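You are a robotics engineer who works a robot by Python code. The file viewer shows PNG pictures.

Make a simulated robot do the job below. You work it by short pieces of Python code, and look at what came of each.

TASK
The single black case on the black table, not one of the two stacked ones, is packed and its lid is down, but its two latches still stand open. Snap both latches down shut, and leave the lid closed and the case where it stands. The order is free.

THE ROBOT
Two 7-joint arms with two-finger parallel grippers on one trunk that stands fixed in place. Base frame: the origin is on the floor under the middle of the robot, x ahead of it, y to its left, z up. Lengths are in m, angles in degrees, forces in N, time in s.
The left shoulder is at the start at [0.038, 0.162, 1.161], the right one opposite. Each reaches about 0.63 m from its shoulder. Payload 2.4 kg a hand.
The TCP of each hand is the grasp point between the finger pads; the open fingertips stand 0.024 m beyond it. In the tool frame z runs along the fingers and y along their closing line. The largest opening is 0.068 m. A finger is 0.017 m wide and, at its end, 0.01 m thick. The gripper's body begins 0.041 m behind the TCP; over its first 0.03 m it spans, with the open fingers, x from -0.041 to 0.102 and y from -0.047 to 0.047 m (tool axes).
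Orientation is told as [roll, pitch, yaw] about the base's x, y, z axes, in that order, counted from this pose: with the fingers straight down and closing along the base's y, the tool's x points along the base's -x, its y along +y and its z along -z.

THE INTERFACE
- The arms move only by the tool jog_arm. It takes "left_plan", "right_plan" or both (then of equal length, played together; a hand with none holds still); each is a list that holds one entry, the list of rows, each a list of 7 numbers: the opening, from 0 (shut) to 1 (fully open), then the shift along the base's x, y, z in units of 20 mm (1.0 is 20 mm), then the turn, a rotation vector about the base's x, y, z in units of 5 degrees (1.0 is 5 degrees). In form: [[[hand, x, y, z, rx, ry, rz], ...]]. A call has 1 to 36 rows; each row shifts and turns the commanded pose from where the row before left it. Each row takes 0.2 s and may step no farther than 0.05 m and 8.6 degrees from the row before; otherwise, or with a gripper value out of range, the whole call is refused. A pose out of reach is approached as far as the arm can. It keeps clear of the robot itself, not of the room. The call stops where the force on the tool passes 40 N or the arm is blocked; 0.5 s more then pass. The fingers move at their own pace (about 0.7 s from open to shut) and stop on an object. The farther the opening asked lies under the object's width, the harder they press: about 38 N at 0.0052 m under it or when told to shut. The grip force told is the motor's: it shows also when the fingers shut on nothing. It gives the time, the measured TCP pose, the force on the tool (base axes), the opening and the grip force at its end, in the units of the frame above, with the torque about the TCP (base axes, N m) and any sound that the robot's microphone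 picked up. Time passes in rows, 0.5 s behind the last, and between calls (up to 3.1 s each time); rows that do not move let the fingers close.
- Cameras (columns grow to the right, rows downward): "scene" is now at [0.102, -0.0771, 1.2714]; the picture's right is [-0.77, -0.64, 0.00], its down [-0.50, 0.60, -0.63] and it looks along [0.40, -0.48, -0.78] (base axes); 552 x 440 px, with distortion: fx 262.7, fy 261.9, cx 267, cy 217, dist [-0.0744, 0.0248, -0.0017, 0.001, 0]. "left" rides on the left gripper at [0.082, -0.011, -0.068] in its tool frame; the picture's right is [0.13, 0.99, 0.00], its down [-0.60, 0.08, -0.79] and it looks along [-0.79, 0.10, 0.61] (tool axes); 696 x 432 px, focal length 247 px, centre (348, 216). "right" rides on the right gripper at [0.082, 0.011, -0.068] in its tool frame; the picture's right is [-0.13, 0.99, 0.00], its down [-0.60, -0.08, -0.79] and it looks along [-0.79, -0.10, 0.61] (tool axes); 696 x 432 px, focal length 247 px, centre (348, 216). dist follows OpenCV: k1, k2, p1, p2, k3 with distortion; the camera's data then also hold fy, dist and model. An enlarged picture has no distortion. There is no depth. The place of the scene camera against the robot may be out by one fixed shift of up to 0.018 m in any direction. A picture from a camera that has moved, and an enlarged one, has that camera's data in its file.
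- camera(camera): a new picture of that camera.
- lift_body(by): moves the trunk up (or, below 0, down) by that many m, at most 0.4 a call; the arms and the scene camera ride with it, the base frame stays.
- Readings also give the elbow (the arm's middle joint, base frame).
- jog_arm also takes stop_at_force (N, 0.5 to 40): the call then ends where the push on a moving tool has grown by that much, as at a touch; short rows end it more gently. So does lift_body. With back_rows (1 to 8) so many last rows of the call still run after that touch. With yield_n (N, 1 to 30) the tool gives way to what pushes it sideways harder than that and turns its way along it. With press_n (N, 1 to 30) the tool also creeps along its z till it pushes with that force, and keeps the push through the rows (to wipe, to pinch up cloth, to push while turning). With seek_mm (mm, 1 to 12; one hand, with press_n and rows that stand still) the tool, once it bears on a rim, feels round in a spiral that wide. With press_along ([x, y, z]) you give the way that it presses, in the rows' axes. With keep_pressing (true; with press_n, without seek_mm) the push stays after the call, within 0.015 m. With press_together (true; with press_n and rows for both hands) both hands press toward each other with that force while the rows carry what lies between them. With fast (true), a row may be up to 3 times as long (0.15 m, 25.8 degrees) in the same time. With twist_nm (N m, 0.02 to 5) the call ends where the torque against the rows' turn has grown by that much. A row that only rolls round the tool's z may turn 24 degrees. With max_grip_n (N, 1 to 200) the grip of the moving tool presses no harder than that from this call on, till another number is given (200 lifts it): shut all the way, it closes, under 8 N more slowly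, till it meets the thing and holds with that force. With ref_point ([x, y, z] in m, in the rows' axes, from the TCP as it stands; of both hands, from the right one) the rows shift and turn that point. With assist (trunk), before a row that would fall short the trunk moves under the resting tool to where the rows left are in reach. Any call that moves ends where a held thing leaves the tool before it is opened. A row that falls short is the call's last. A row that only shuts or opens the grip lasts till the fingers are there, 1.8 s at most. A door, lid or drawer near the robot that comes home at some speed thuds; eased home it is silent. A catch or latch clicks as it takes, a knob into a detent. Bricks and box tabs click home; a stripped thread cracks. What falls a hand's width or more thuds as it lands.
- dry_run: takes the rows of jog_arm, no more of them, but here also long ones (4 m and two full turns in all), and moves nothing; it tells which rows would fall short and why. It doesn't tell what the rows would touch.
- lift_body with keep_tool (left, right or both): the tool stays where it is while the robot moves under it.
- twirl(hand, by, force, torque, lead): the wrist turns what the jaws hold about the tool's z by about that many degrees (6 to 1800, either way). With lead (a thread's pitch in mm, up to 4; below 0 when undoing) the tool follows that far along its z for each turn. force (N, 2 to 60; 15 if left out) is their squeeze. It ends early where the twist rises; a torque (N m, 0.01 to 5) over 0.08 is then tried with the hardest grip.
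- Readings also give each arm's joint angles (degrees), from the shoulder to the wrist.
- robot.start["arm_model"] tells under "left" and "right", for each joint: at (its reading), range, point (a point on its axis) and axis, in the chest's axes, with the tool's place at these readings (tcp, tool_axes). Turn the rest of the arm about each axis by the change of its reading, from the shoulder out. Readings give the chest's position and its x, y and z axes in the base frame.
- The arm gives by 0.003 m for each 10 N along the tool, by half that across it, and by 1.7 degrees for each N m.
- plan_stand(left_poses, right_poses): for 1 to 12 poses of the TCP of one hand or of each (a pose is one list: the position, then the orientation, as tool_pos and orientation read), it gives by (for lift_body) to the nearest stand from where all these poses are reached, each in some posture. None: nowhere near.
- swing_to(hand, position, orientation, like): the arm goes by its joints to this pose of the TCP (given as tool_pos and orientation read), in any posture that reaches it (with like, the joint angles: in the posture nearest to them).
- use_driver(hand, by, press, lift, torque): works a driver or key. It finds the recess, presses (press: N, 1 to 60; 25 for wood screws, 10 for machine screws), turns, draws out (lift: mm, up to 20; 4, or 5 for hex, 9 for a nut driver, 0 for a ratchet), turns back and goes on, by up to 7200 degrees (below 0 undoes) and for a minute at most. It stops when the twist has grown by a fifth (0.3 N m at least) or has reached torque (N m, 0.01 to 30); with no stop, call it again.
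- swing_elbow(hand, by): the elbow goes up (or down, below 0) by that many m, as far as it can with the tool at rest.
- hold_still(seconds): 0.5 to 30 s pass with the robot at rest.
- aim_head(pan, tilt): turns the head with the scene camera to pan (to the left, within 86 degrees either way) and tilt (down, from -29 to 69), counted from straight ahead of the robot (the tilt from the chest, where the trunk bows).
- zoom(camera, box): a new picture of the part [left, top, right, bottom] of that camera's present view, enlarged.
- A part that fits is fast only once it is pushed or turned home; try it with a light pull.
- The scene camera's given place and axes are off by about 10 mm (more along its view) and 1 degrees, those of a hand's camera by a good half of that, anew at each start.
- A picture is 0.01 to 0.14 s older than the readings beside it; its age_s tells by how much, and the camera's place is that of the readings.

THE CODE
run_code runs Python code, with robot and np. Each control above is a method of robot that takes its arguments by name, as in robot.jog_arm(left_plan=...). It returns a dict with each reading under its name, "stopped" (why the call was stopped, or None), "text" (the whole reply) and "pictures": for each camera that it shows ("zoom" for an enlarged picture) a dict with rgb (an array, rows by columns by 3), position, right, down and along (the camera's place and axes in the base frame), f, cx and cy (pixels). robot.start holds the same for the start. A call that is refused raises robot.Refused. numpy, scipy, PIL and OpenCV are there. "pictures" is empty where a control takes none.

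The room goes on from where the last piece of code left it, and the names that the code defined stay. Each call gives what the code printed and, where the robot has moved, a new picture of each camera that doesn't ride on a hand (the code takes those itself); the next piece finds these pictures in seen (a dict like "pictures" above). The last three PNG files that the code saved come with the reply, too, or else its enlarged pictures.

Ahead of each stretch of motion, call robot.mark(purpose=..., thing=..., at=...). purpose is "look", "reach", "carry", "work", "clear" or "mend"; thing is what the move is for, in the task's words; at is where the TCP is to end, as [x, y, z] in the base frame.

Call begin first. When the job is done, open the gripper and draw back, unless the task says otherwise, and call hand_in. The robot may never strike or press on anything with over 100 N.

Request:
begin()

```text
The code runs in /workdir/runs/start0.
time_s: 0.0
left_tool_pos: [0.2264, -0.0207, 1.1074]
left_orientation: [0.1, 0.1, 0.0]
left_contact_force: [0.0, -0.1, 0.6]
left_wrist_torque: [0.02, 0.02, -0.01]
left_finger_gap: 0.068
left_grasp_force: 0.1
left_joint angles: [94.8, 8.1, -61.4, 118.4, 104.9, -114.8, 113.7]
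left_elbow: [0.2797, 0.1707, 1.1756]
right_tool_pos: [0.2175, -0.2446, 1.0907]
right_orientation: [0.0, 0.0, 0.1]
right_contact_force: [-0.4, -0.2, 0.6]
right_wrist_torque: [0.0, -0.03, 0.02]
right_finger_gap: 0.068
right_grasp_force: 0.0
right_joint angles: [62.2, 81.5, -25.5, 137.7, 112.2, -114.9, 58.4]
right_elbow: [0.088, -0.3975, 1.1586]
trunk travel left (down, up): [-0.375, 0.474]
chest position: [0.0219, -0.0026, 1.1624]
chest axes: [[0.997, 0.0003, -0.0778], [-0.0002, 1.0, 0.002], [0.0778, -0.0019, 0.997]]
head pan, tilt: [-50.2, 50.8]
at 0 s; pictures: scene
```

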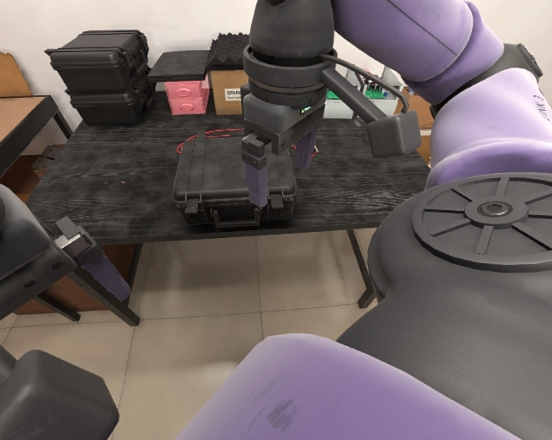

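```python
from PIL import Image
import json
print({k:(v if k not in('pictures',) else None) for k,v in robot.start.items()})
def sv(p,name,s=1):
    im=Image.fromarray(p['rgb'])
    if s!=1: im=im.resize((int(im.width*s),int(im.height*s)),Image.LANCZOS)
    im.save(name)
def info(p): print({k:(np.round(v,4).tolist() if not isinstance(v,str) else v) for k,v in p.items() if k!='rgb'}, p['rgb'].shape)
z=robot.zoom(camera='scene',box=[160,120,330,255])
Z0=z['pictures']['zoom']; info(Z0); sv(Z0,'z0.png')
r=robot.camera(camera='right'); R0=r['pictures']['right']; info(R0); sv(R0,'r0.png',1.5)
r=robot.camera(camera='left'); L0=r['pictures']['left']; info(L0); sv(L0,'l0.png',1.5)
S0=robot.start['pictures']['scene']; info(S0)
```

```text
{'stopped': None, 'text': 'time_s: 0.0\nleft_tool_pos: [0.2264, -0.0207, 1.1074]\nleft_orientation: [0.1, 0.1, 0.0]\nleft_contact_force: [0.0, -0.1, 0.6]\nleft_wrist_torque: [0.02, 0.02, -0.01]\nleft_finger_gap: 0.068\nleft_grasp_force: 0.1\nleft_joint angles: [94.8, 8.1, -61.4, 118.4, 104.9, -114.8, 113.7]\nleft_elbow: [0.2797, 0.1707, 1.1756]\nright_tool_pos: [0.2175, -0.2446, 1.0907]\nright_orientation: [0.0, 0.0, 0.1]\nright_contact_force: [-0.4, -0.2, 0.6]\nright_wrist_torque: [0.0, -0.03, 0.02]\nright_finger_gap: 0.068\nright_grasp_force: 0.0\nright_joint angles: [62.2, 81.5, -25.5, 137.7, 112.2, -114.9, 58.4]\nright_elbow: [0.088, -0.3975, 1.1586]\ntrunk travel left (down, up): [-0.375, 0.474]\nchest position: [0.0219, -0.0026, 1.1624]\nchest axes: [[0.997, 0.0003, -0.0778], [-0.0002, 1.0, 0.002], [0.0778, -0.0019, 0.997]]\nhead pan, tilt: [-50.2, 50.8]', 'time_s': 0.0, 'left_tool_pos': [0.2264, -0.0207, 1.1074], 'left_orientation': [0.1, 0.1, 0.0], 'left_contact_force': [0.0, -0.1, 0.6], 'left_wrist_torque': [0.02, 0.02, -0.01], 'left_finger_gap':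 0.068, 'left_grasp_force': 0.1, 'left_joint angles': [94.8, 8.1, -61.4, 118.4, 104.9, -114.8, 113.7], 'left_elbow': [0.2797, 0.1707, 1.1756], 'right_tool_pos': [0.2175, -0.2446, 1.0907], 'right_orientation': [0.0, 0.0, 0.1], 'right_contact_force': [-0.4, -0.2, 0.6], 'right_wrist_torque': [0.0, -0.03, 0.02], 'right_finger_gap': 0.068, 'right_grasp_force': 0.0, 'right_joint angles': [62.2, 81.5, -25.5, 137.7, 112.2, -114.9, 58.4], 'right_elbow': [0.088, -0.3975, 1.1586], 'trunk travel left (down, up)': [-0.375, 0.474], 'chest position': [0.0219, -0.0026, 1.1624], 'chest axes': [[0.997, 0.0003, -0.0778], [-0.0002, 1.0, 0.002], [0.0778, -0.0019, 0.997]], 'head pan, tilt': [-50.2, 50.8], 'pictures': None, 'arm_model': {'left': {'at': [94.76, 8.11, -61.36, 118.42, 104.94, -114.78, 113.73], 'range': [[-66.0, 170.0], [-23.0, 147.0], [-147.0, 147.0], [2.0, 144.0], [-164.0, 164.0], [-115.0, 115.0], [-172.0, 172.0]], 'point': [[0.0156, 0.1034, -0.0001], [0.0156, 0.1645, -0.0002], [0.0864, 0.1746, 0.0059], [0.2537, 0.1755, 0.0331], [0.2494, 0.1093, 0.0687], [0.1897, -0.0154, 0.1273], [0.1941, -0.0155, 0.0725]], 'axis': [[-0.0002, -1.0, 0.002], [-0.0867, 0.002, 0.9962], [-0.9863, -0.1411, -0.0855], [0.1433, -0.4763, -0.8675], [0.3976, 0.8305, -0.3902], [-0.9126, 0.402, -0.0743], [-0.0802, 0.0021, 0.9968]], 'slides': [False, False, False, False, False, False, False], 'tcp': [0.203, -0.0158, -0.0382], 'tool_axes': [[-0.9968, -0.0006, -0.0802], [-0.0004, 1.0, -0.0022], [0.0802, -0.0021, -0.9968]]}, 'right': {'at': [62.23, 81.52, -25.53, 137.66, 112.18, -114.92, 58.4], 'range': [[-66.0, 170.0], [-23.0, 147.0], [-147.0, 147.0], [2.0, 144.0], [-164.0, 164.0], [-115.0, 115.0], [-172.0, 172.0]], 'point': [[0.0156, -0.0988, 0.0003], [0.0156, -0.16, 0.0004], [0.025, -0.231, -0.0044], [0.0677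, -0.3949, 0.0003], [0.1164, -0.3564, 0.043], [0.1824, -0.24, 0.1113], [0.1868, -0.2403, 0.0565]], 'axis': [[-0.0002, -1.0, 0.002], [-0.4626, -0.0017, -0.8866], [0.1306, -0.9892, -0.0663], [-0.5919, -0.1315, 0.7952], [0.4392, 0.7747, 0.4549], [0.8493, -0.5231, 0.0709], [0.0806, -0.0043, -0.9967]], 'slides': [False, False, False, False, False, False, False], 'tcp': [0.1957, -0.2408, -0.0542], 'tool_axes': [[-0.9967, -0.0009, -0.0806], [-0.0006, 1.0, -0.0043], [0.0806, -0.0043, -0.9967]]}}}
{'position': [0.102, -0.0771, 1.2714], 'right': [-0.7678, -0.6407, 0.0016], 'down': [-0.4986, 0.5958, -0.6296], 'along': [0.4024, -0.4842, -0.777], 'f': 838.0, 'cx': 348.7, 'cy': 317.8, 'age_s': 0.039} (443, 552, 3)
{'position': [0.1346, -0.2336, 1.1586], 'right': [0.128, 0.9918, -0.001], 'down': [0.6049, -0.0774, 0.7925], 'along': [0.786, -0.102, -0.6098], 'f': 247.2, 'cx': 348.0, 'cy': 216.0, 'age_s': 0.049} (432, 696, 3)
{'position': [0.1438, -0.0306, 1.1757], 'right': [-0.1308, 0.9914, 0.0016], 'down': [0.6053, 0.0786, 0.7921], 'along': [0.7851, 0.1045, -0.6104], 'f': 247.2, 'cx': 348.0, 'cy': 216.0, 'age_s': 0.026} (432, 696, 3)
{'position': [0.102, -0.0771, 1.2714], 'right': [-0.7678, -0.6407, 0.0016], 'down': [-0.4986, 0.5958, -0.6296], 'along': [0.4024, -0.4842, -0.777], 'f': 262.7, 'cx': 267.0, 'cy': 217.0, 'fy': 261.9, 'dist': [-0.0744, 0.0248, -0.0017, 0.001, 0.0], 'model': 'radial', 'age_s': 0.039} (440, 552, 3)
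at 0 s; pictures: z0.png, r0.png, l0.png
```

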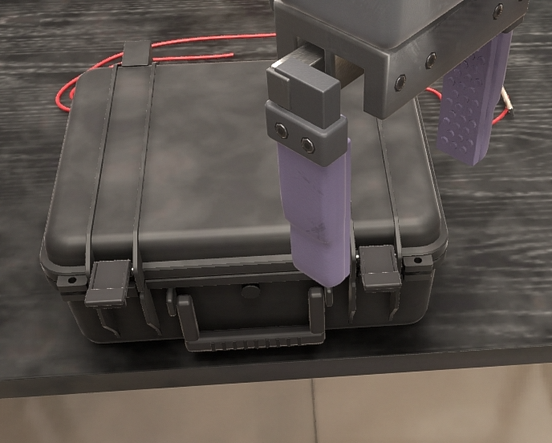

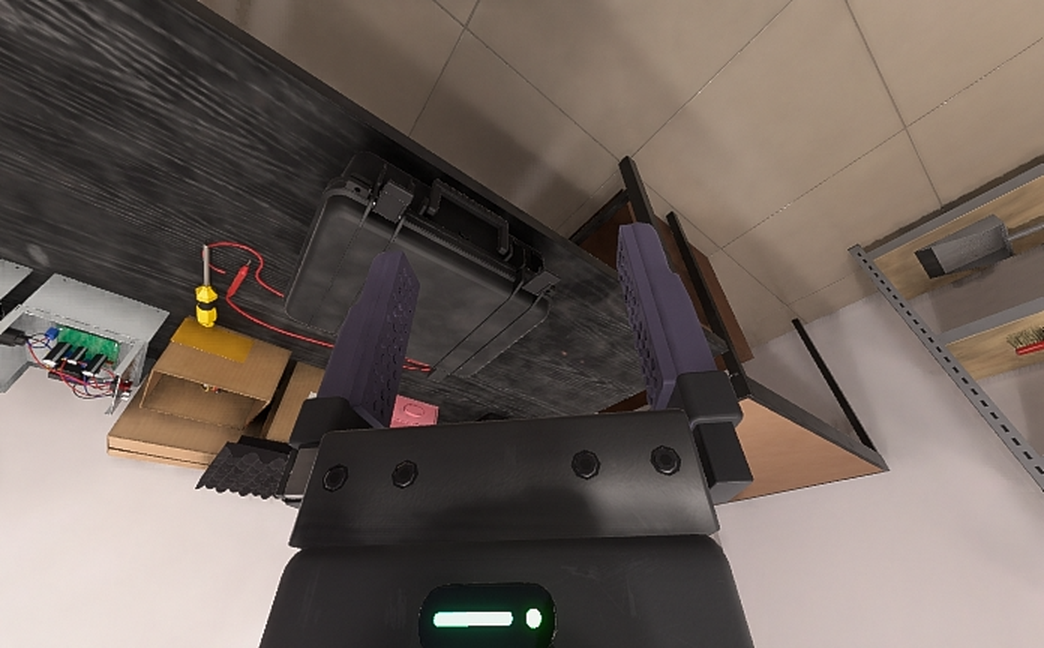

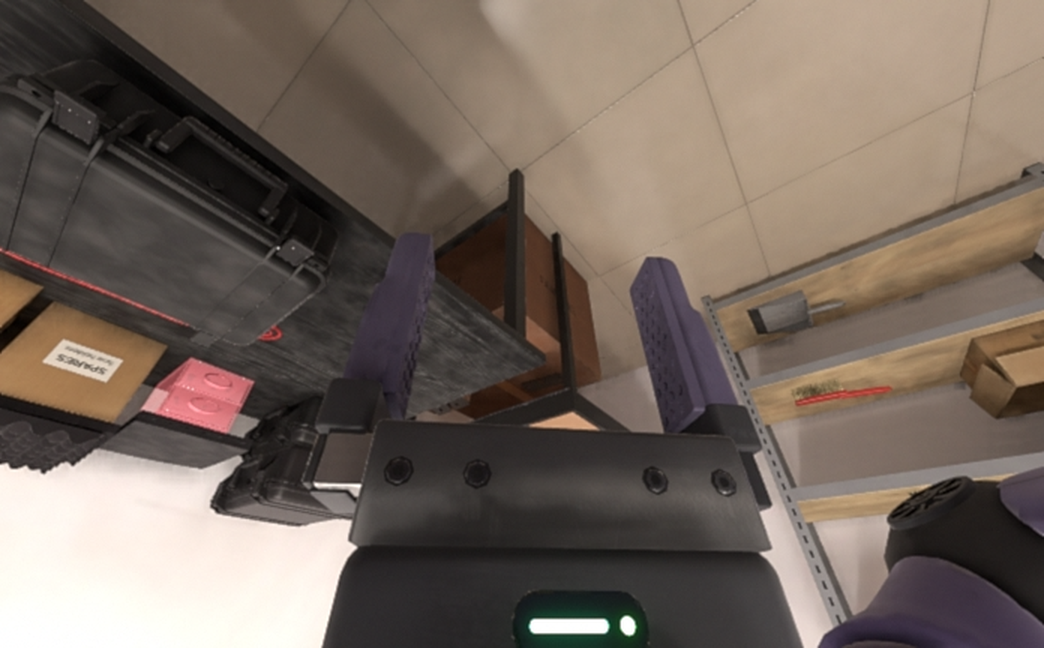

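```python
def zoom(cam,box):
    return robot.zoom(camera=cam,box=box)['pictures']['zoom']
def enh(p,name,s=1,g=0.6,rot=False):
    a=(p['rgb']/255.)**g
    im=Image.fromarray((a*255).astype(np.uint8))
    if s!=1: im=im.resize((int(im.width*s),int(im.height*s)),Image.LANCZOS)
    if rot: im=im.rotate(180)
    im.save(name)
ZA=zoom('scene',[168,180,228,228]); info(ZA); enh(ZA,'za.png',2)
ZB=zoom('scene',[246,178,306,226]); info(ZB); enh(ZB,'zb.png',2)
ZR=zoom('right',[205,90,385,215]); info(ZR); enh(ZR,'zr.png',2)
```

```text
{'position': [0.102, -0.0771, 1.2714], 'right': [-0.7678, -0.6407, 0.0016], 'down': [-0.4986, 0.5958, -0.6296], 'along': [0.4024, -0.4842, -0.777], 'f': 2370.8, 'cx': 904.8, 'cy': 339.9, 'age_s': 0.039} (443, 552, 3)
{'position': [0.102, -0.0771, 1.2714], 'right': [-0.7678, -0.6407, 0.0016], 'down': [-0.4986, 0.5958, -0.6296], 'along': [0.4024, -0.4842, -0.777], 'f': 2411.5, 'cx': 192.8, 'cy': 359.7, 'age_s': 0.039} (443, 552, 3)
{'position': [0.1346, -0.2336, 1.1586], 'right': [0.128, 0.9918, -0.001], 'down': [0.6049, -0.0774, 0.7925], 'along': [0.786, -0.102, -0.6098], 'f': 854.2, 'cx': 531.2, 'cy': 435.5, 'age_s': 0.049} (432, 696, 3)
at 0 s; pictures: za.png, zb.png, zr.png
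```

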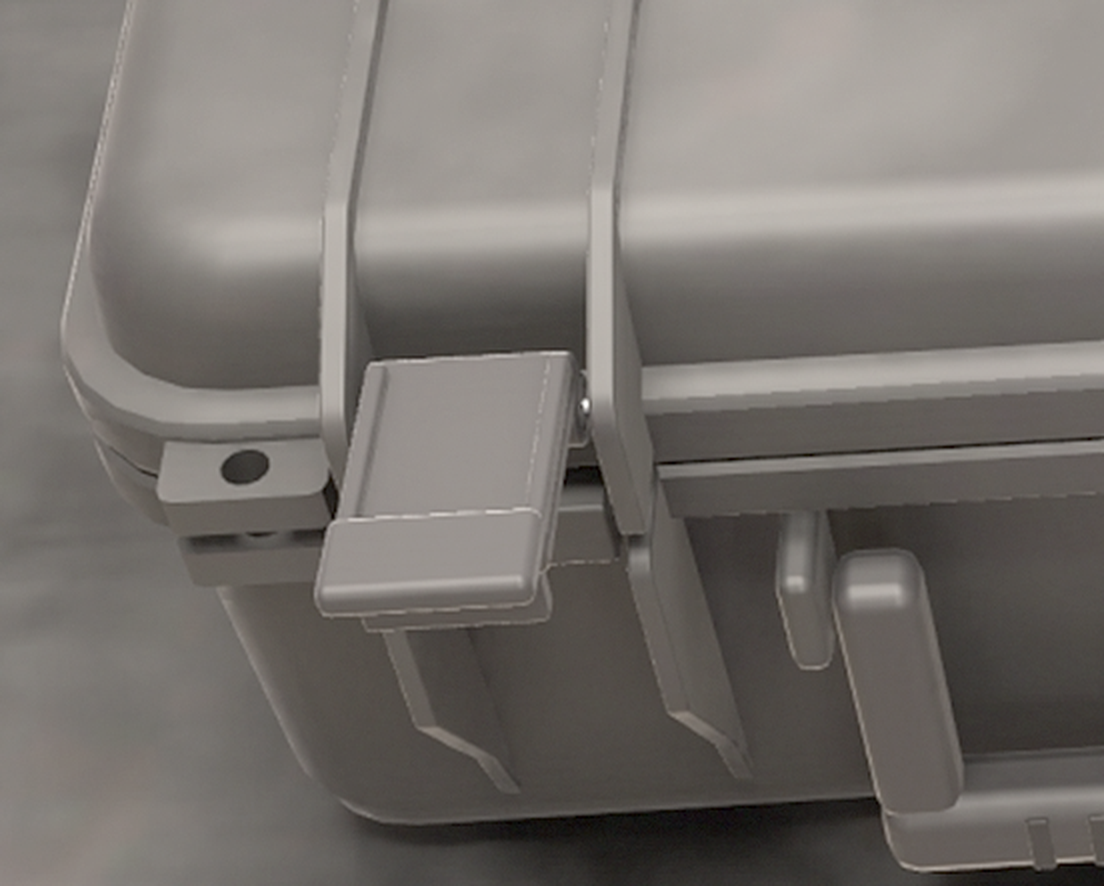

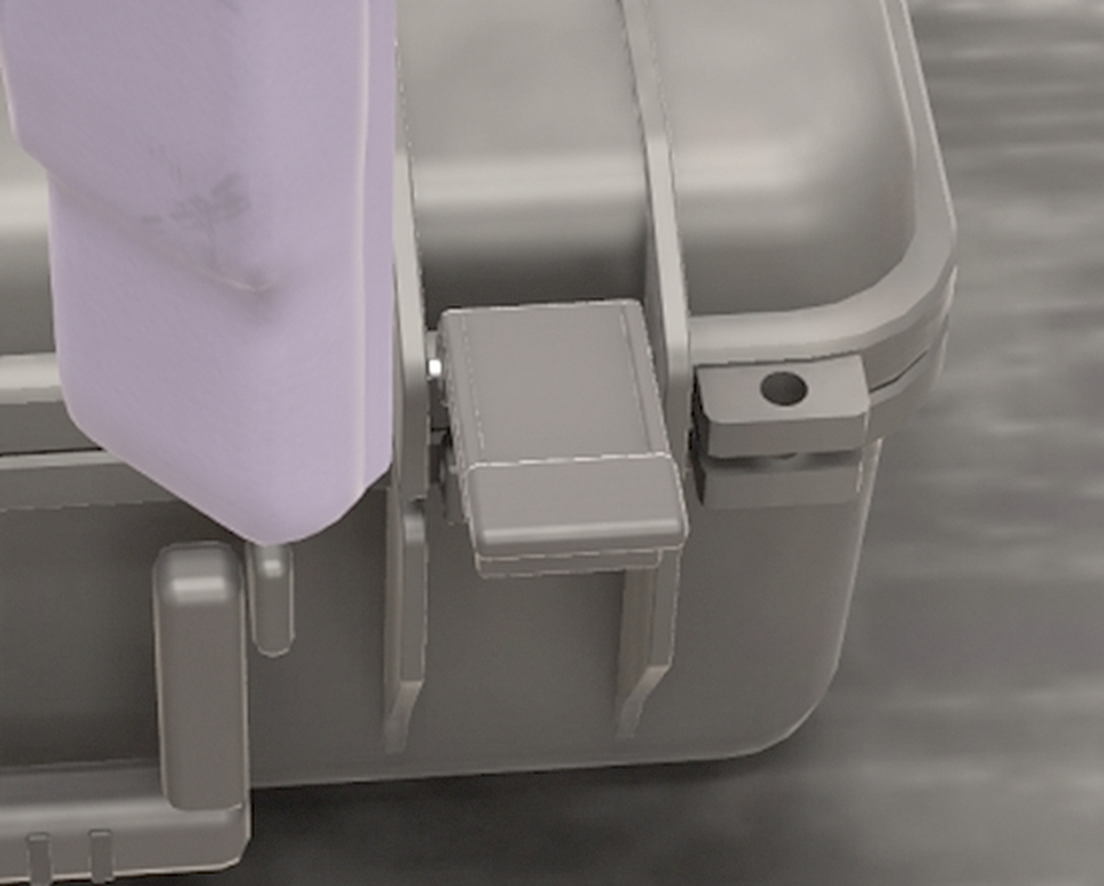

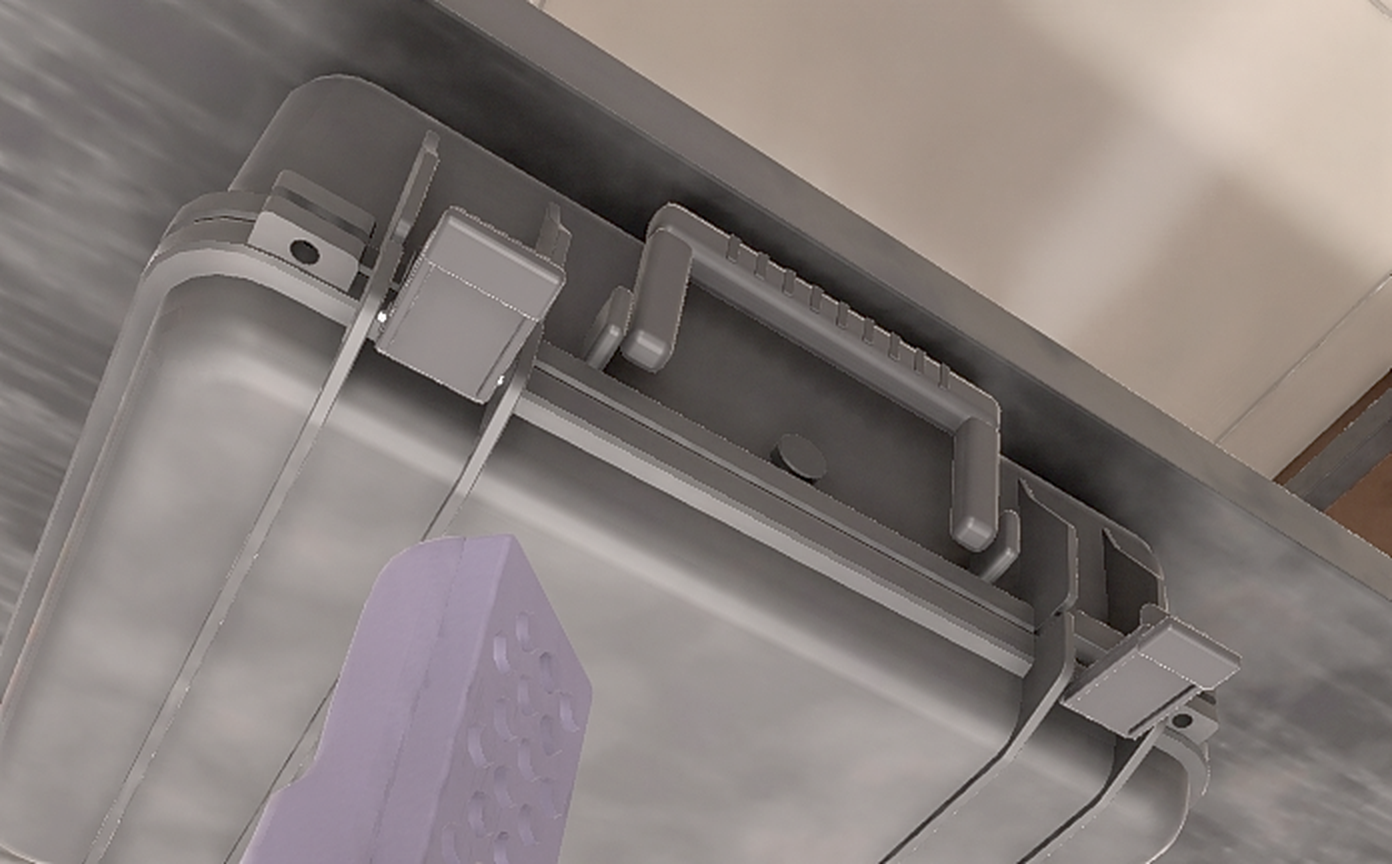

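```python
ZRB=zoom('right',[215,95,311,155]); info(ZRB); enh(ZRB,'zrb.png',2)
ZRA=zoom('right',[305,150,401,210]); info(ZRA); enh(ZRA,'zra.png',2)
ZL=zoom('left',[0,30,240,230]); info(ZL); enh(ZL,'zl.png',2)
```

```text
{'position': [0.1346, -0.2336, 1.1586], 'right': [0.128, 0.9918, -0.001], 'down': [0.6049, -0.0774, 0.7925], 'along': [0.786, -0.102, -0.6098], 'f': 1779.6, 'cx': 960.0, 'cy': 871.2, 'age_s': 0.049} (432, 696, 3)
{'position': [0.1346, -0.2336, 1.1586], 'right': [0.128, 0.9918, -0.001], 'down': [0.6049, -0.0774, 0.7925], 'along': [0.786, -0.102, -0.6098], 'f': 1779.6, 'cx': 312.0, 'cy': 475.2, 'age_s': 0.049} (432, 696, 3)
{'position': [0.1438, -0.0306, 1.1757], 'right': [-0.1308, 0.9914, 0.0016], 'down': [0.6053, 0.0786, 0.7921], 'along': [0.7851, 0.1045, -0.6104], 'f': 533.9, 'cx': 751.7, 'cy': 401.8, 'age_s': 0.026} (432, 696, 3)
at 0 s; pictures: zrb.png, zra.png, zl.png
```

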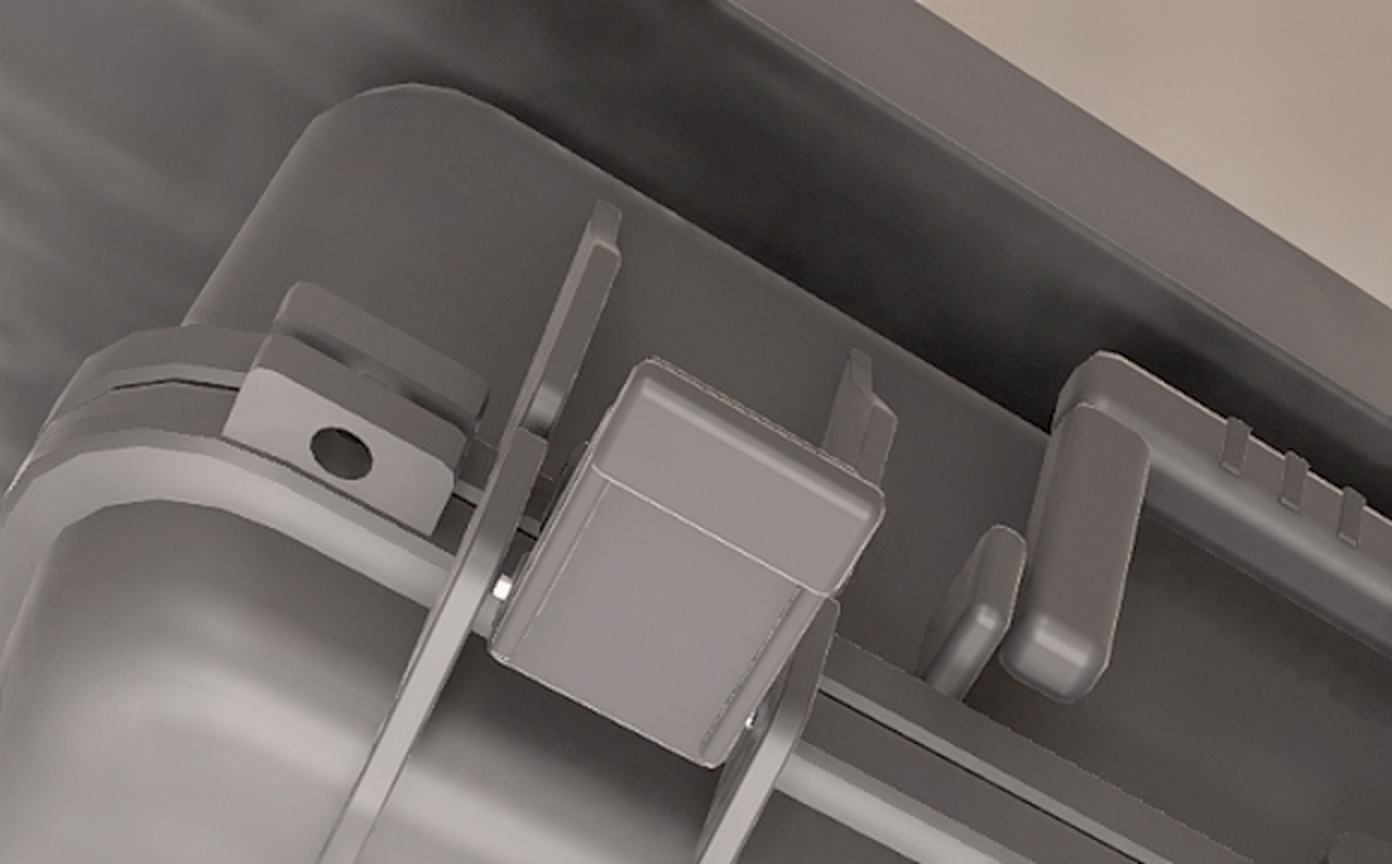

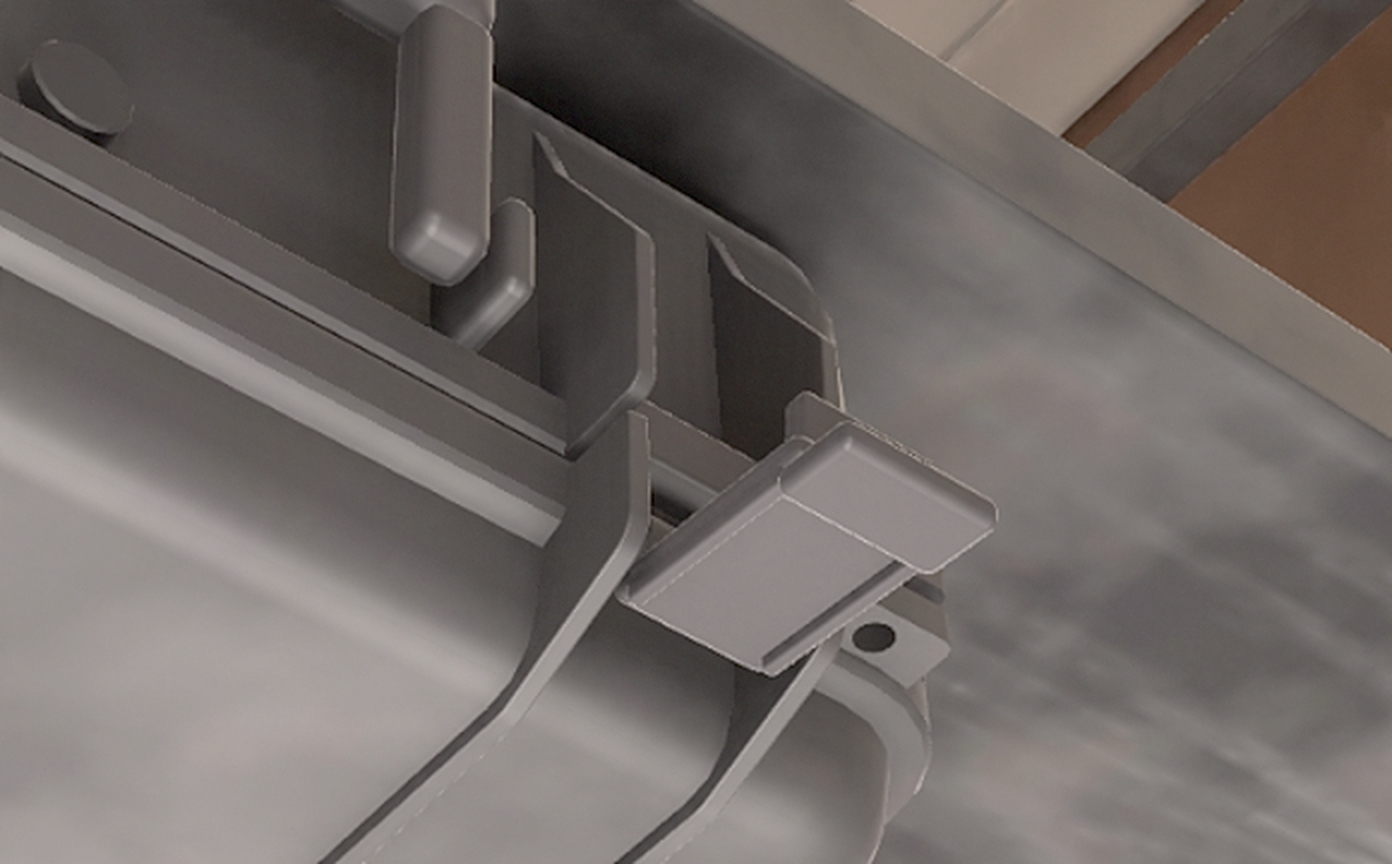

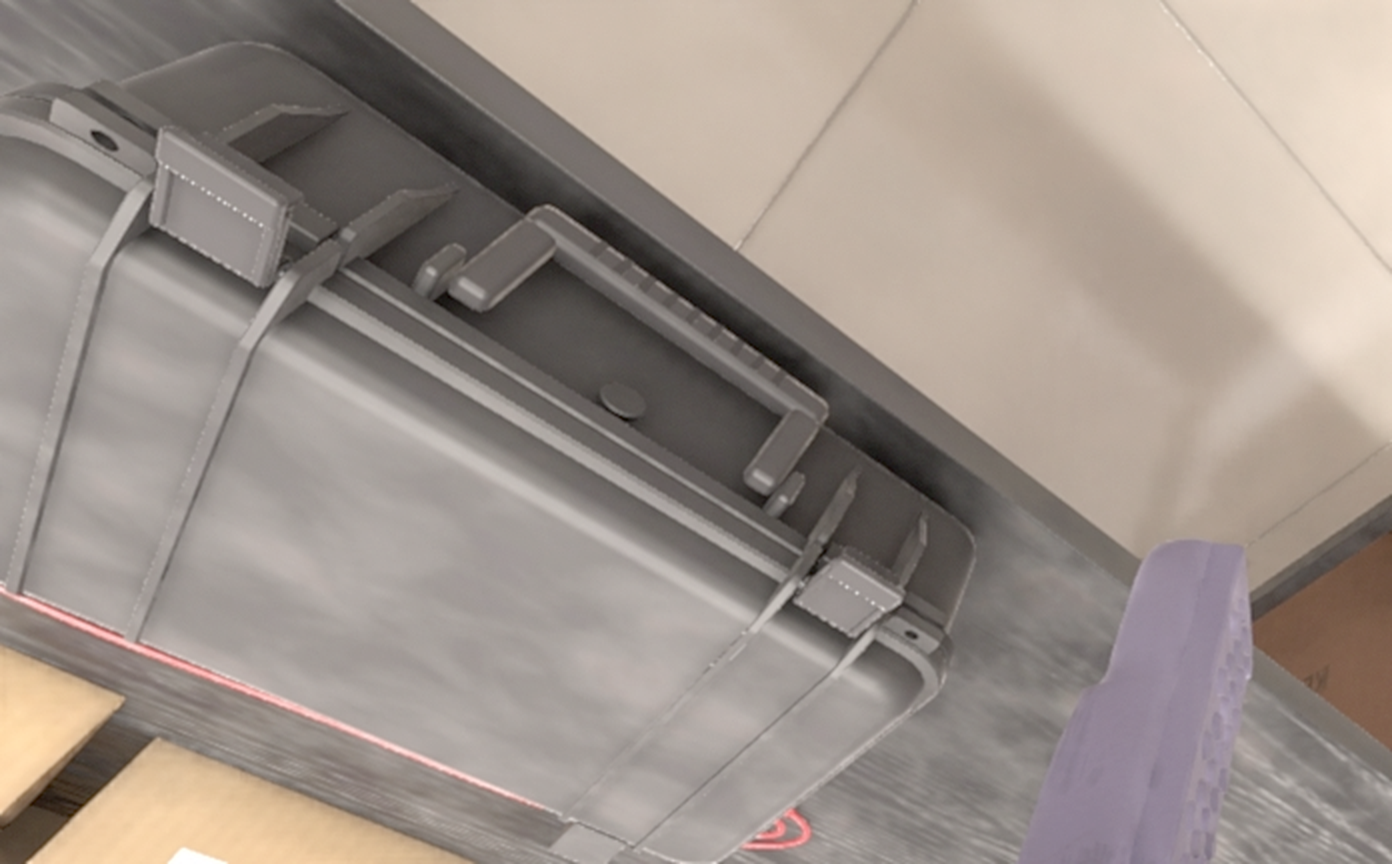

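```python
ZLB=zoom('left',[0,40,110,108]); info(ZLB); enh(ZLB,'zlb.png',2)
ZLA=zoom('left',[140,130,250,198]); info(ZLA); enh(ZLA,'zla.png',2)
ZS=zoom('scene',[35,20,165,130]); info(ZS); enh(ZS,'zs.png',2)
```

```text
{'position': [0.1438, -0.0306, 1.1757], 'right': [-0.1308, 0.9914, 0.0016], 'down': [0.6053, 0.0786, 0.7921], 'along': [0.7851, 0.1045, -0.6104], 'f': 1563.9, 'cx': 2201.9, 'cy': 1114.5, 'age_s': 0.026} (432, 696, 3)
{'position': [0.1438, -0.0306, 1.1757], 'right': [-0.1308, 0.9914, 0.0016], 'down': [0.6053, 0.0786, 0.7921], 'along': [0.7851, 0.1045, -0.6104], 'f': 1563.9, 'cx': 1316.1, 'cy': 545.0, 'age_s': 0.026} (432, 696, 3)
{'position': [0.102, -0.0771, 1.2714], 'right': [-0.7678, -0.6407, 0.0016], 'down': [-0.4986, 0.5958, -0.6296], 'along': [0.4024, -0.4842, -0.777], 'f': 972.7, 'cx': 923.6, 'cy': 771.4, 'age_s': 0.039} (443, 552, 3)
at 0 s; pictures: zlb.png, zla.png, zs.png
```

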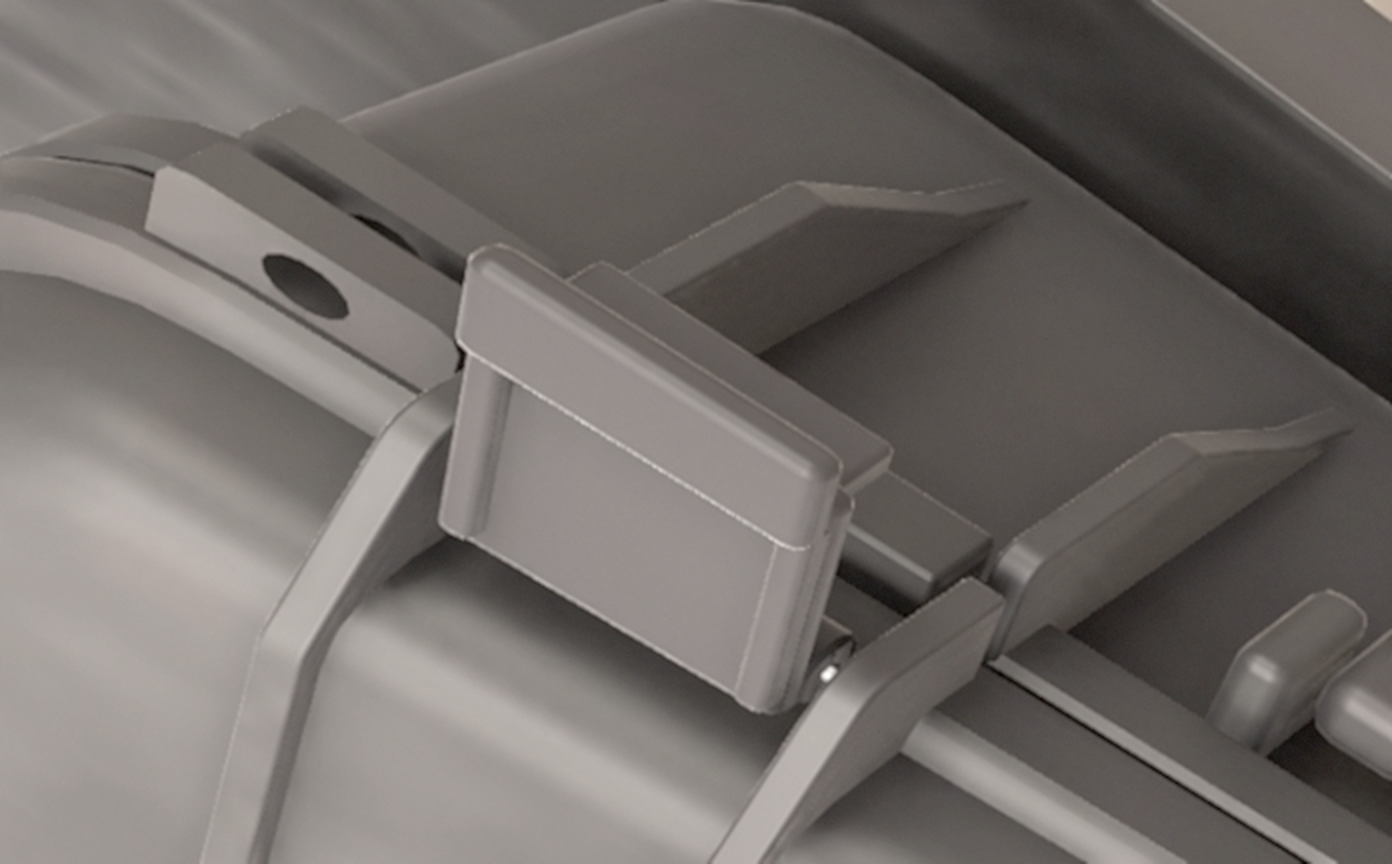

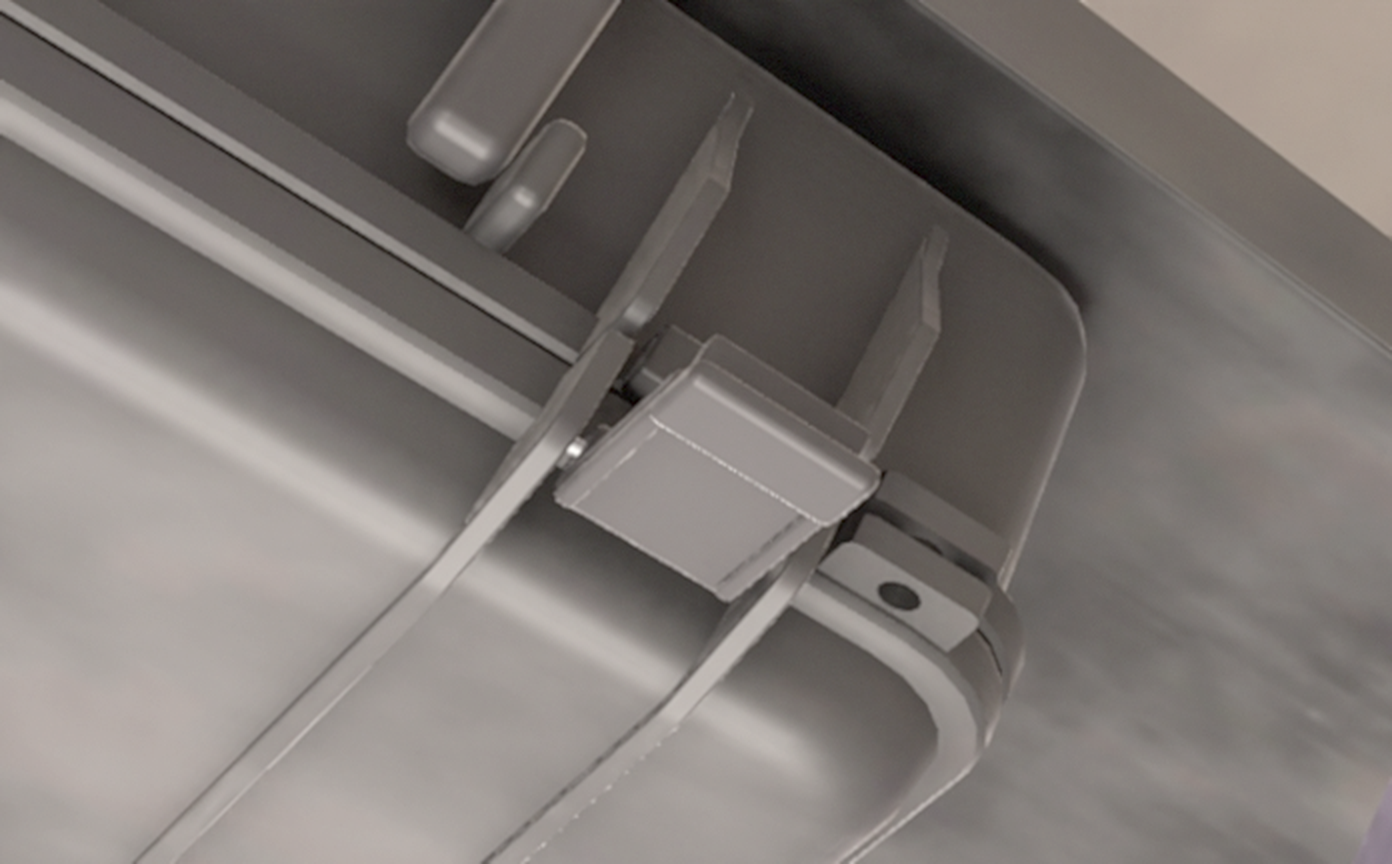

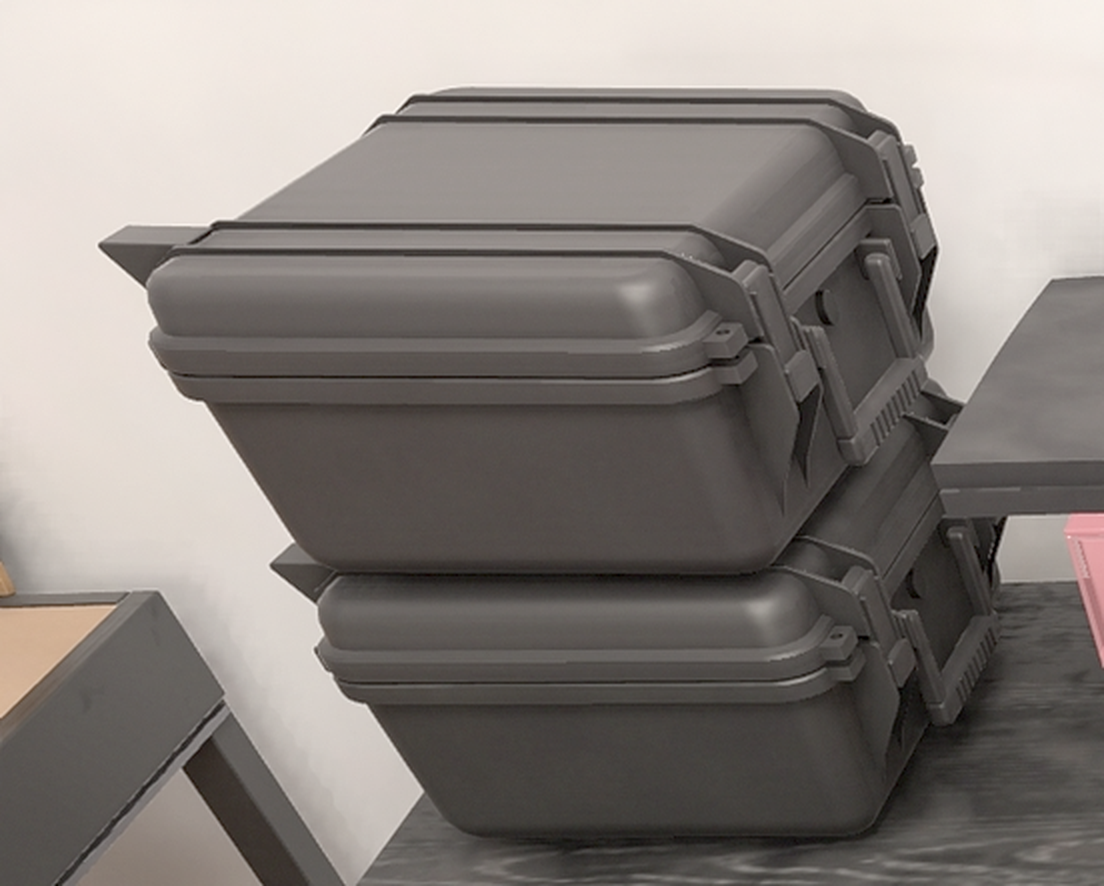

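```python
from scipy.spatial.transform import Rotation as Rot
from scipy.optimize import least_squares
def camM(p): return np.array([p['right'],p['down'],p['along']],float)
def norm_uv(p,uv,s=2): # pixel in s-scaled picture
    u=(uv[0]+.5)/s-.5; v=(uv[1]+.5)/s-.5
    return np.array([(u-p['cx'])/p['f'],(v-p['cy'])/p['f']])
obs={
'holeA':[(0,ZA,(245,467)),(1,ZRA,(874,637)),(2,ZLA,(899,596))],
'holeB':[(0,ZB,(784,388)),(1,ZRB,(341,452)),(2,ZLB,(305,286))],
'AtipO':[(0,ZA,(324,590)),(1,ZRA,(992,520)),(2,ZLA,(872,483))],
'AtipI':[(0,ZA,(526,580)),(1,ZRA,(848,445)),(2,ZLA,(700,378))],
'ArootO':[(0,ZA,(370,364)),(1,ZRA,(772,673)),(2,ZLA,(728,598))],
'ArootI':[(0,ZA,(566,354)),(1,ZRA,(625,598)),(2,ZLA,(560,500))],
'AtabO':[(0,ZA,(333,521)),(1,ZRA,(930,572)),(2,ZLA,(826,525))],
'AtabI':[(0,ZA,(540,510)),(1,ZRA,(783,497)),(2,ZLA,(652,420))],
'BtipI':[(0,ZB,(482,535)),(1,ZRB,(872,508)),(2,ZLB,(822,472))],
'BtipO':[(0,ZB,(678,524)),(1,ZRB,(645,380)),(2,ZLB,(480,265))],
'BrootI':[(0,ZB,(445,312)),(1,ZRB,(712,767)),(2,ZLB,(762,712))],
'BrootO':[(0,ZB,(637,301)),(1,ZRB,(495,655)),(2,ZLB,(445,530))],
'BtabI':[(0,ZB,(470,465)),(1,ZRB,(828,597)),(2,ZLB,(800,548))],
'BtabO':[(0,ZB,(670,455)),(1,ZRB,(594,466)),(2,ZLB,(461,348))],
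'ApinI':[(0,ZA,(585,405)),(2,ZLA,(574,449))],
'BpinI':[(0,ZB,(435,367)),(1,ZRB,(751,719)),(2,ZLB,(828,674))],
'AkinkI':[(0,ZA,(680,714)),(1,ZRA,(645,235)),(2,ZLA,(718,182))],
'AbotI':[(0,ZA,(744,777)),(1,ZRA,(538,133)),(2,ZLA,(742,95))],
'AkinkO':[(0,ZA,(425,729)),(1,ZRA,(828,340)),(2,ZLA,(932,328))],
'AbotO':[(0,ZA,(511,792)),(1,ZRA,(714,235)),(2,ZLA,(940,229))],
'BkinkI':[(0,ZB,(411,683)),(1,ZRB,(884,405)),(2,ZLB,(1187,445))],
'BbotI':[(0,ZB,(395,750)),(1,ZRB,(860,352)),(2,ZLB,(1342,418))],
'BkinkO':[(0,ZB,(660,667)),(1,ZRB,(607,245)),(2,ZLB,(812,192))],
'BbotO':[(0,ZB,(627,738)),(1,ZRB,(608,204)),(2,ZLB,(1015,192))],
'AlidribI_low':[(0,ZA,(632,533)),(1,ZRA,(638,414)),(2,ZLA,(622,335))],
'BlidribI_low':[(0,ZB,(413,498)),(2,ZLB,(985,588))],
'AlidribI_top':[(0,ZA,(603,190)),(1,ZRA,(503,712)),(2,ZLA,(432,585))],
}
def proj(p,X,d):
    M=camM(p); C=np.array(p['position'])+d[:3]
    q=M@Rot.from_rotvec(d[3:]).inv().apply(X-C)
    return q[:2]/q[2]
def tri(ol,D=None):
    A=np.zeros((3,3));b=np.zeros(3)
    for c,p,uv in ol:
        d=np.zeros(6) if D is None else D[c]
        r=Rot.from_rotvec(d[3:]).apply(camM(p).T@np.r_[norm_uv(p,uv),1]); r/=np.linalg.norm(r)
        P=np.eye(3)-np.outer(r,r);A+=P;b+=P@(np.array(p['position'])+d[:3])
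    return np.linalg.solve(A,b)
names=list(obs)
X0=np.array([tri(obs[n]) for n in names])
sig=np.array([[.008]*3+[np.radians(.7)]*3,[.004]*3+[np.radians(.4)]*3,[.004]*3+[np.radians(.4)]*3])
def res(v):
    D=v[:18].reshape(3,6);X=v[18:].reshape(-1,3);o=[(D/sig).ravel()]
    for i,n in enumerate(names):
        for c,p,uv in obs[n]: o.append((proj(p,X[i],D[c])-norm_uv(p,uv))*p['f']/1.5)
    return np.concatenate(o)
s=least_squares(res,np.r_[np.zeros(18),X0.ravel()])
D=s.x[:18].reshape(3,6);X=s.x[18:].reshape(-1,3);P=dict(zip(names,X))
print(s.cost,np.round(D[:,:3],4),np.round(np.degrees(D[:,3:]),2))
cov=np.linalg.inv(s.jac.T@s.jac); print('sd',np.sqrt(np.diag(cov))[18:24])
u=P['holeA']-P['holeB'];print(u,np.linalg.norm(u));u[2]=0;u/=np.linalg.norm(u)
n_in=np.array([u[1],-u[0],0]);print(u,n_in,np.degrees(np.arctan2(n_in[1],n_in[0])))
O=(P['holeA']+P['holeB'])/2
for i,n in enumerate(names): print(n,np.round(X0[i],4),np.round(X[i],4),np.round([(X[i]-O)@u,(X[i]-O)@n_in,X[i][2]-O[2]],4))
```

```text
19.44538747797648 [[-0.0098  0.0143 -0.0032]
 [ 0.0026 -0.0003 -0.0003]
 [-0.0001 -0.0033  0.0011]] [[-1.06 -0.34  0.29]
 [ 0.36 -0.22 -0.26]
 [ 0.03  0.39  0.12]]
sd [0.01153998 0.00511797 0.01119349 0.0068057  0.00959071 0.01134683]
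[ 0.17435805  0.17305421 -0.00162432] 0.2456646698657308
[0.70975555 0.70444805 0.        ] [ 0.70444805 -0.70975555  0.        ] -45.21502987583917
holeA [ 0.5    -0.2483  0.8289] [ 0.4965 -0.2459  0.8313] [ 0.1228 -0.     -0.0008]
holeB [ 0.3283 -0.4279  0.823 ] [ 0.3222 -0.4189  0.833 ] [-0.1228 -0.      0.0008]
AtipO [ 0.4554 -0.2318  0.8524] [ 0.4521 -0.2294  0.8547] [ 0.1029 -0.043   0.0226]
AtipI [ 0.4394 -0.2482  0.8525] [ 0.4357 -0.2455  0.8554] [ 0.08   -0.0431  0.0232]
ArootO [ 0.4855 -0.2615  0.8467] [ 0.4819 -0.2589  0.8493] [ 0.1033 -0.0011  0.0171]
ArootI [ 0.4704 -0.279   0.8451] [ 0.4664 -0.276   0.8483] [0.0802 0.0002 0.0161]
AtabO [ 0.4634 -0.2397  0.8525] [ 0.46   -0.2373  0.8548] [ 0.103  -0.0318  0.0227]
AtabI [ 0.4471 -0.2566  0.8525] [ 0.4434 -0.2539  0.8553] [ 0.0795 -0.0318  0.0232]
BtipI [ 0.3275 -0.3651  0.848 ] [ 0.3222 -0.3587  0.8555] [-0.0804 -0.0427  0.0234]
BtipO [ 0.3103 -0.3806  0.8497] [ 0.305  -0.3735  0.8579] [-0.103  -0.0444  0.0257]
BrootI [ 0.3586 -0.3959  0.8417] [ 0.3525 -0.3886  0.8499] [-0.0799 -0.0002  0.0177]
BrootO [ 0.3414 -0.4122  0.8425] [ 0.3355 -0.4042  0.8511] [-0.103  -0.0011  0.019 ]
BtabI [ 0.3361 -0.3731  0.8478] [ 0.3306 -0.3663  0.8556] [-0.0798 -0.0314  0.0235]
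BtabO [ 0.3191 -0.3901  0.8481] [ 0.3137 -0.3827  0.8563] [-0.1033 -0.0317  0.0241]
ApinI [ 0.4947 -0.2966  0.8108] [ 0.4612 -0.2739  0.8442] [ 0.078  -0.005   0.0121]
BpinI [ 0.3569 -0.392   0.836 ] [ 0.3508 -0.3848  0.8444] [-0.0784 -0.0041  0.0122]
AkinkI [ 0.4595 -0.2746  0.7879] [ 0.4547 -0.2714  0.7928] [ 0.0751 -0.0113 -0.0394]
AbotI [ 0.4778 -0.2925  0.7427] [ 0.4723 -0.289   0.7488] [ 0.0753  0.0135 -0.0833]
AkinkO [ 0.4832 -0.2516  0.7874] [ 0.4789 -0.2489  0.7913] [ 0.1082 -0.0102 -0.0409]
AbotO [ 0.5003 -0.2688  0.7433] [ 0.4952 -0.2659  0.7485] [ 0.1078  0.0132 -0.0836]
BkinkI [ 0.3541 -0.3852  0.7832] [ 0.3482 -0.3783  0.7926] [-0.0758 -0.0105 -0.0396]
BbotI [ 0.3719 -0.4033  0.7384] [ 0.3653 -0.3957  0.7495] [-0.0759  0.0139 -0.0827]
BkinkO [ 0.331  -0.409   0.7827] [ 0.3251 -0.4009  0.7932] [-0.1081 -0.0107 -0.039 ]
BbotO [ 0.3489 -0.4273  0.7374] [ 0.3426 -0.4187  0.7493] [-0.1082  0.0142 -0.0829]
AlidribI_low [ 0.4607 -0.2759  0.8216] [ 0.4563 -0.2728  0.8255] [ 0.0753 -0.0092 -0.0066]
BlidribI_low [ 0.3633 -0.3971  0.8066] [ 0.348  -0.3775  0.8286] [-0.0753 -0.0112 -0.0036]
AlidribI_top [ 0.4812 -0.2964  0.8532] [ 0.4771 -0.2933  0.8563] [0.0756 0.02   0.0242]
at 0 s; pictures: none, as the robot has not moved
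```

```python
ez=np.array([0,0,1.])
R_base=Rot.from_matrix(np.diag([-1,1,-1.]))
def R_from_ori(o): return Rot.from_euler('xyz',o,degrees=True)*R_base
def ori_from_R(R): return (R*R_base.inv()).as_euler('xyz',degrees=True)
def W(a,b,c): return O+a*u+b*n_in+c*ez
def rows_to(p0,R0_,p1,R1_,n,g0,g1,ease=True):
    rv=(R1_*R0_.inv()).as_rotvec(degrees=True)
    t=np.linspace(0,1,n+1)
    s=(1-np.cos(np.pi*t))/2*0.6+0.4*t if ease else t
    return [[float(g0+(g1-g0)*min(1,t[i+1]*1.5))]+((p1-p0)*(s[i+1]-s[i])/.02).tolist()+(rv*(s[i+1]-s[i])/5).tolist() for i in range(n)]
pR=np.array(robot.start['right_tool_pos']);RR=R_from_ori(robot.start['right_orientation'])
pL=np.array(robot.start['left_tool_pos']);RL=R_from_ori(robot.start['left_orientation'])
for tilt in (25,35,45):
    o=[0,-tilt,-45];R1=R_from_ori(o);tz=R1.apply([0,0,1]);print('tilt',tilt,tz)
    way=[W(-.0915,-.036,.06),W(-.0915,-.036,-.01),W(-.0915,-.015,-.028),W(-.0915,-.06,0),W(.0915,-.036,.06),W(.0915,-.036,-.01),W(.0915,-.015,-.028)]
    way=[w-.024*tz for w in way]
    rows=rows_to(pR,RR,way[0],R1,12,1,0)
    for a,b in zip(way[:-1],way[1:]): rows+=rows_to(a,R1,b,R1,2,0,0)
    print(robot.dry_run(right_plan=[rows])['text'])
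    print(robot.plan_stand(right_poses=[w.tolist()+o for w in way])['text'])
    for lo in ([0,-45,-45],[0,-60,-50]):
        lz=R_from_ori(lo).apply([0,0,1])
        print('  left',lo,robot.plan_stand(right_poses=[w.tolist()+o for w in way],left_poses=[(W(0.04,.05,.024)-.024*lz).tolist()+lo]*len(way))['text'])
```

```text
tilt 25 [ 0.29883624 -0.29883624 -0.90630779]
every row is in reach
by: -0.1
  left [0, -45, -45] by: None
  left [0, -60, -50] by: None
tilt 35 [ 0.40557979 -0.40557979 -0.81915204]
every row is in reach
by: -0.1
  left [0, -45, -45] by: None
  left [0, -60, -50] by: None
tilt 45 [ 0.5        -0.5        -0.70710678]
every row is in reach
by: -0.1
  left [0, -45, -45] by: None
  left [0, -60, -50] by: None
at 0 s; pictures: scene
```

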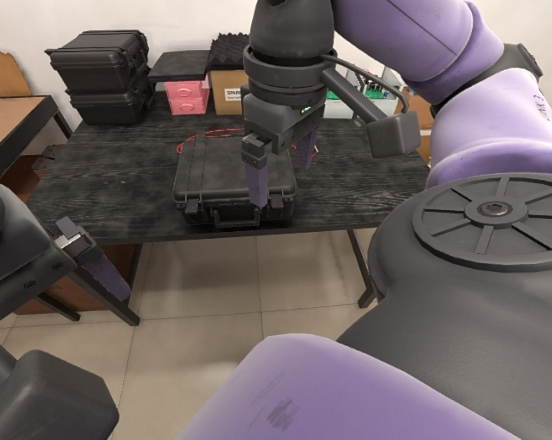

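```python
ORI=[0,-35,-45.2];R1=R_from_ori(ORI);tz=R1.apply([0,0,1]);tx=R1.apply([1,0,0])
pinB=W(-.0915,-.0045,.012);pinA=W(.0915,-.0045,.012)
goal=pinB-.032*n_in+.048*ez-.024*tz
rows=rows_to(pR,RR,goal,R1,12,1,0)
print(goal,robot.dry_run(right_plan=[rows])['text'])
robot.mark(purpose='reach',thing='right latch of the single black case',at=goal.tolist())
r=robot.jog_arm(right_plan=[rows]);print(r['text']); r1=r
H1=robot.camera(camera='right')['pictures']['right'];info(H1);enh(H1,'h1.png',2)
```

```text
[ 0.30899684 -0.36118183  0.91180955] every row is in reach
time_s: 3.5
left_tool_pos: [0.2261, -0.0206, 1.1073]
left_orientation: [0.2, 0.1, 0.0]
left_contact_force: [0.3, 0.2, 0.1]
left_wrist_torque: [-0.03, -0.03, 0.0]
left_finger_gap: 0.068
left_grasp_force: 0.1
left_joint angles: [94.7, 8.1, -61.3, 118.5, 105.1, -114.8, 113.8]
left_elbow: [0.2797, 0.1707, 1.1756]
right_tool_pos: [0.3097, -0.3593, 0.9119]
right_orientation: [-0.2, -35.0, -44.9]
right_contact_force: [-0.2, 0.4, -0.3]
right_wrist_torque: [-0.03, 0.03, 0.01]
right_finger_gap: 0.0001
right_grasp_force: 28.2
right_joint angles: [32.4, 87.5, -56.3, 124.4, 33.5, -69.6, 98.7]
right_elbow: [0.0664, -0.4002, 1.1405]
right joints allow a turn about the tool's z of: [70.0, -270.0]
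trunk travel left (down, up): [-0.375, 0.474]
chest position: [0.0219, -0.0028, 1.1624]
chest axes: [[0.997, 0.0002, -0.0779], [0.0, 1.0, 0.0022], [0.0779, -0.0022, 0.997]]
head pan, tilt: [-50.2, 50.8]
{'position': [0.2416, -0.2784, 0.9209], 'right': [0.776, 0.6267, 0.0711], 'down': [-0.0257, -0.0814, 0.9963], 'along': [0.6303, -0.7749, -0.047], 'f': 247.2, 'cx': 348.0, 'cy': 216.0, 'age_s': 0.021} (432, 696, 3)
at 4 s; pictures: scene, h1.png
```

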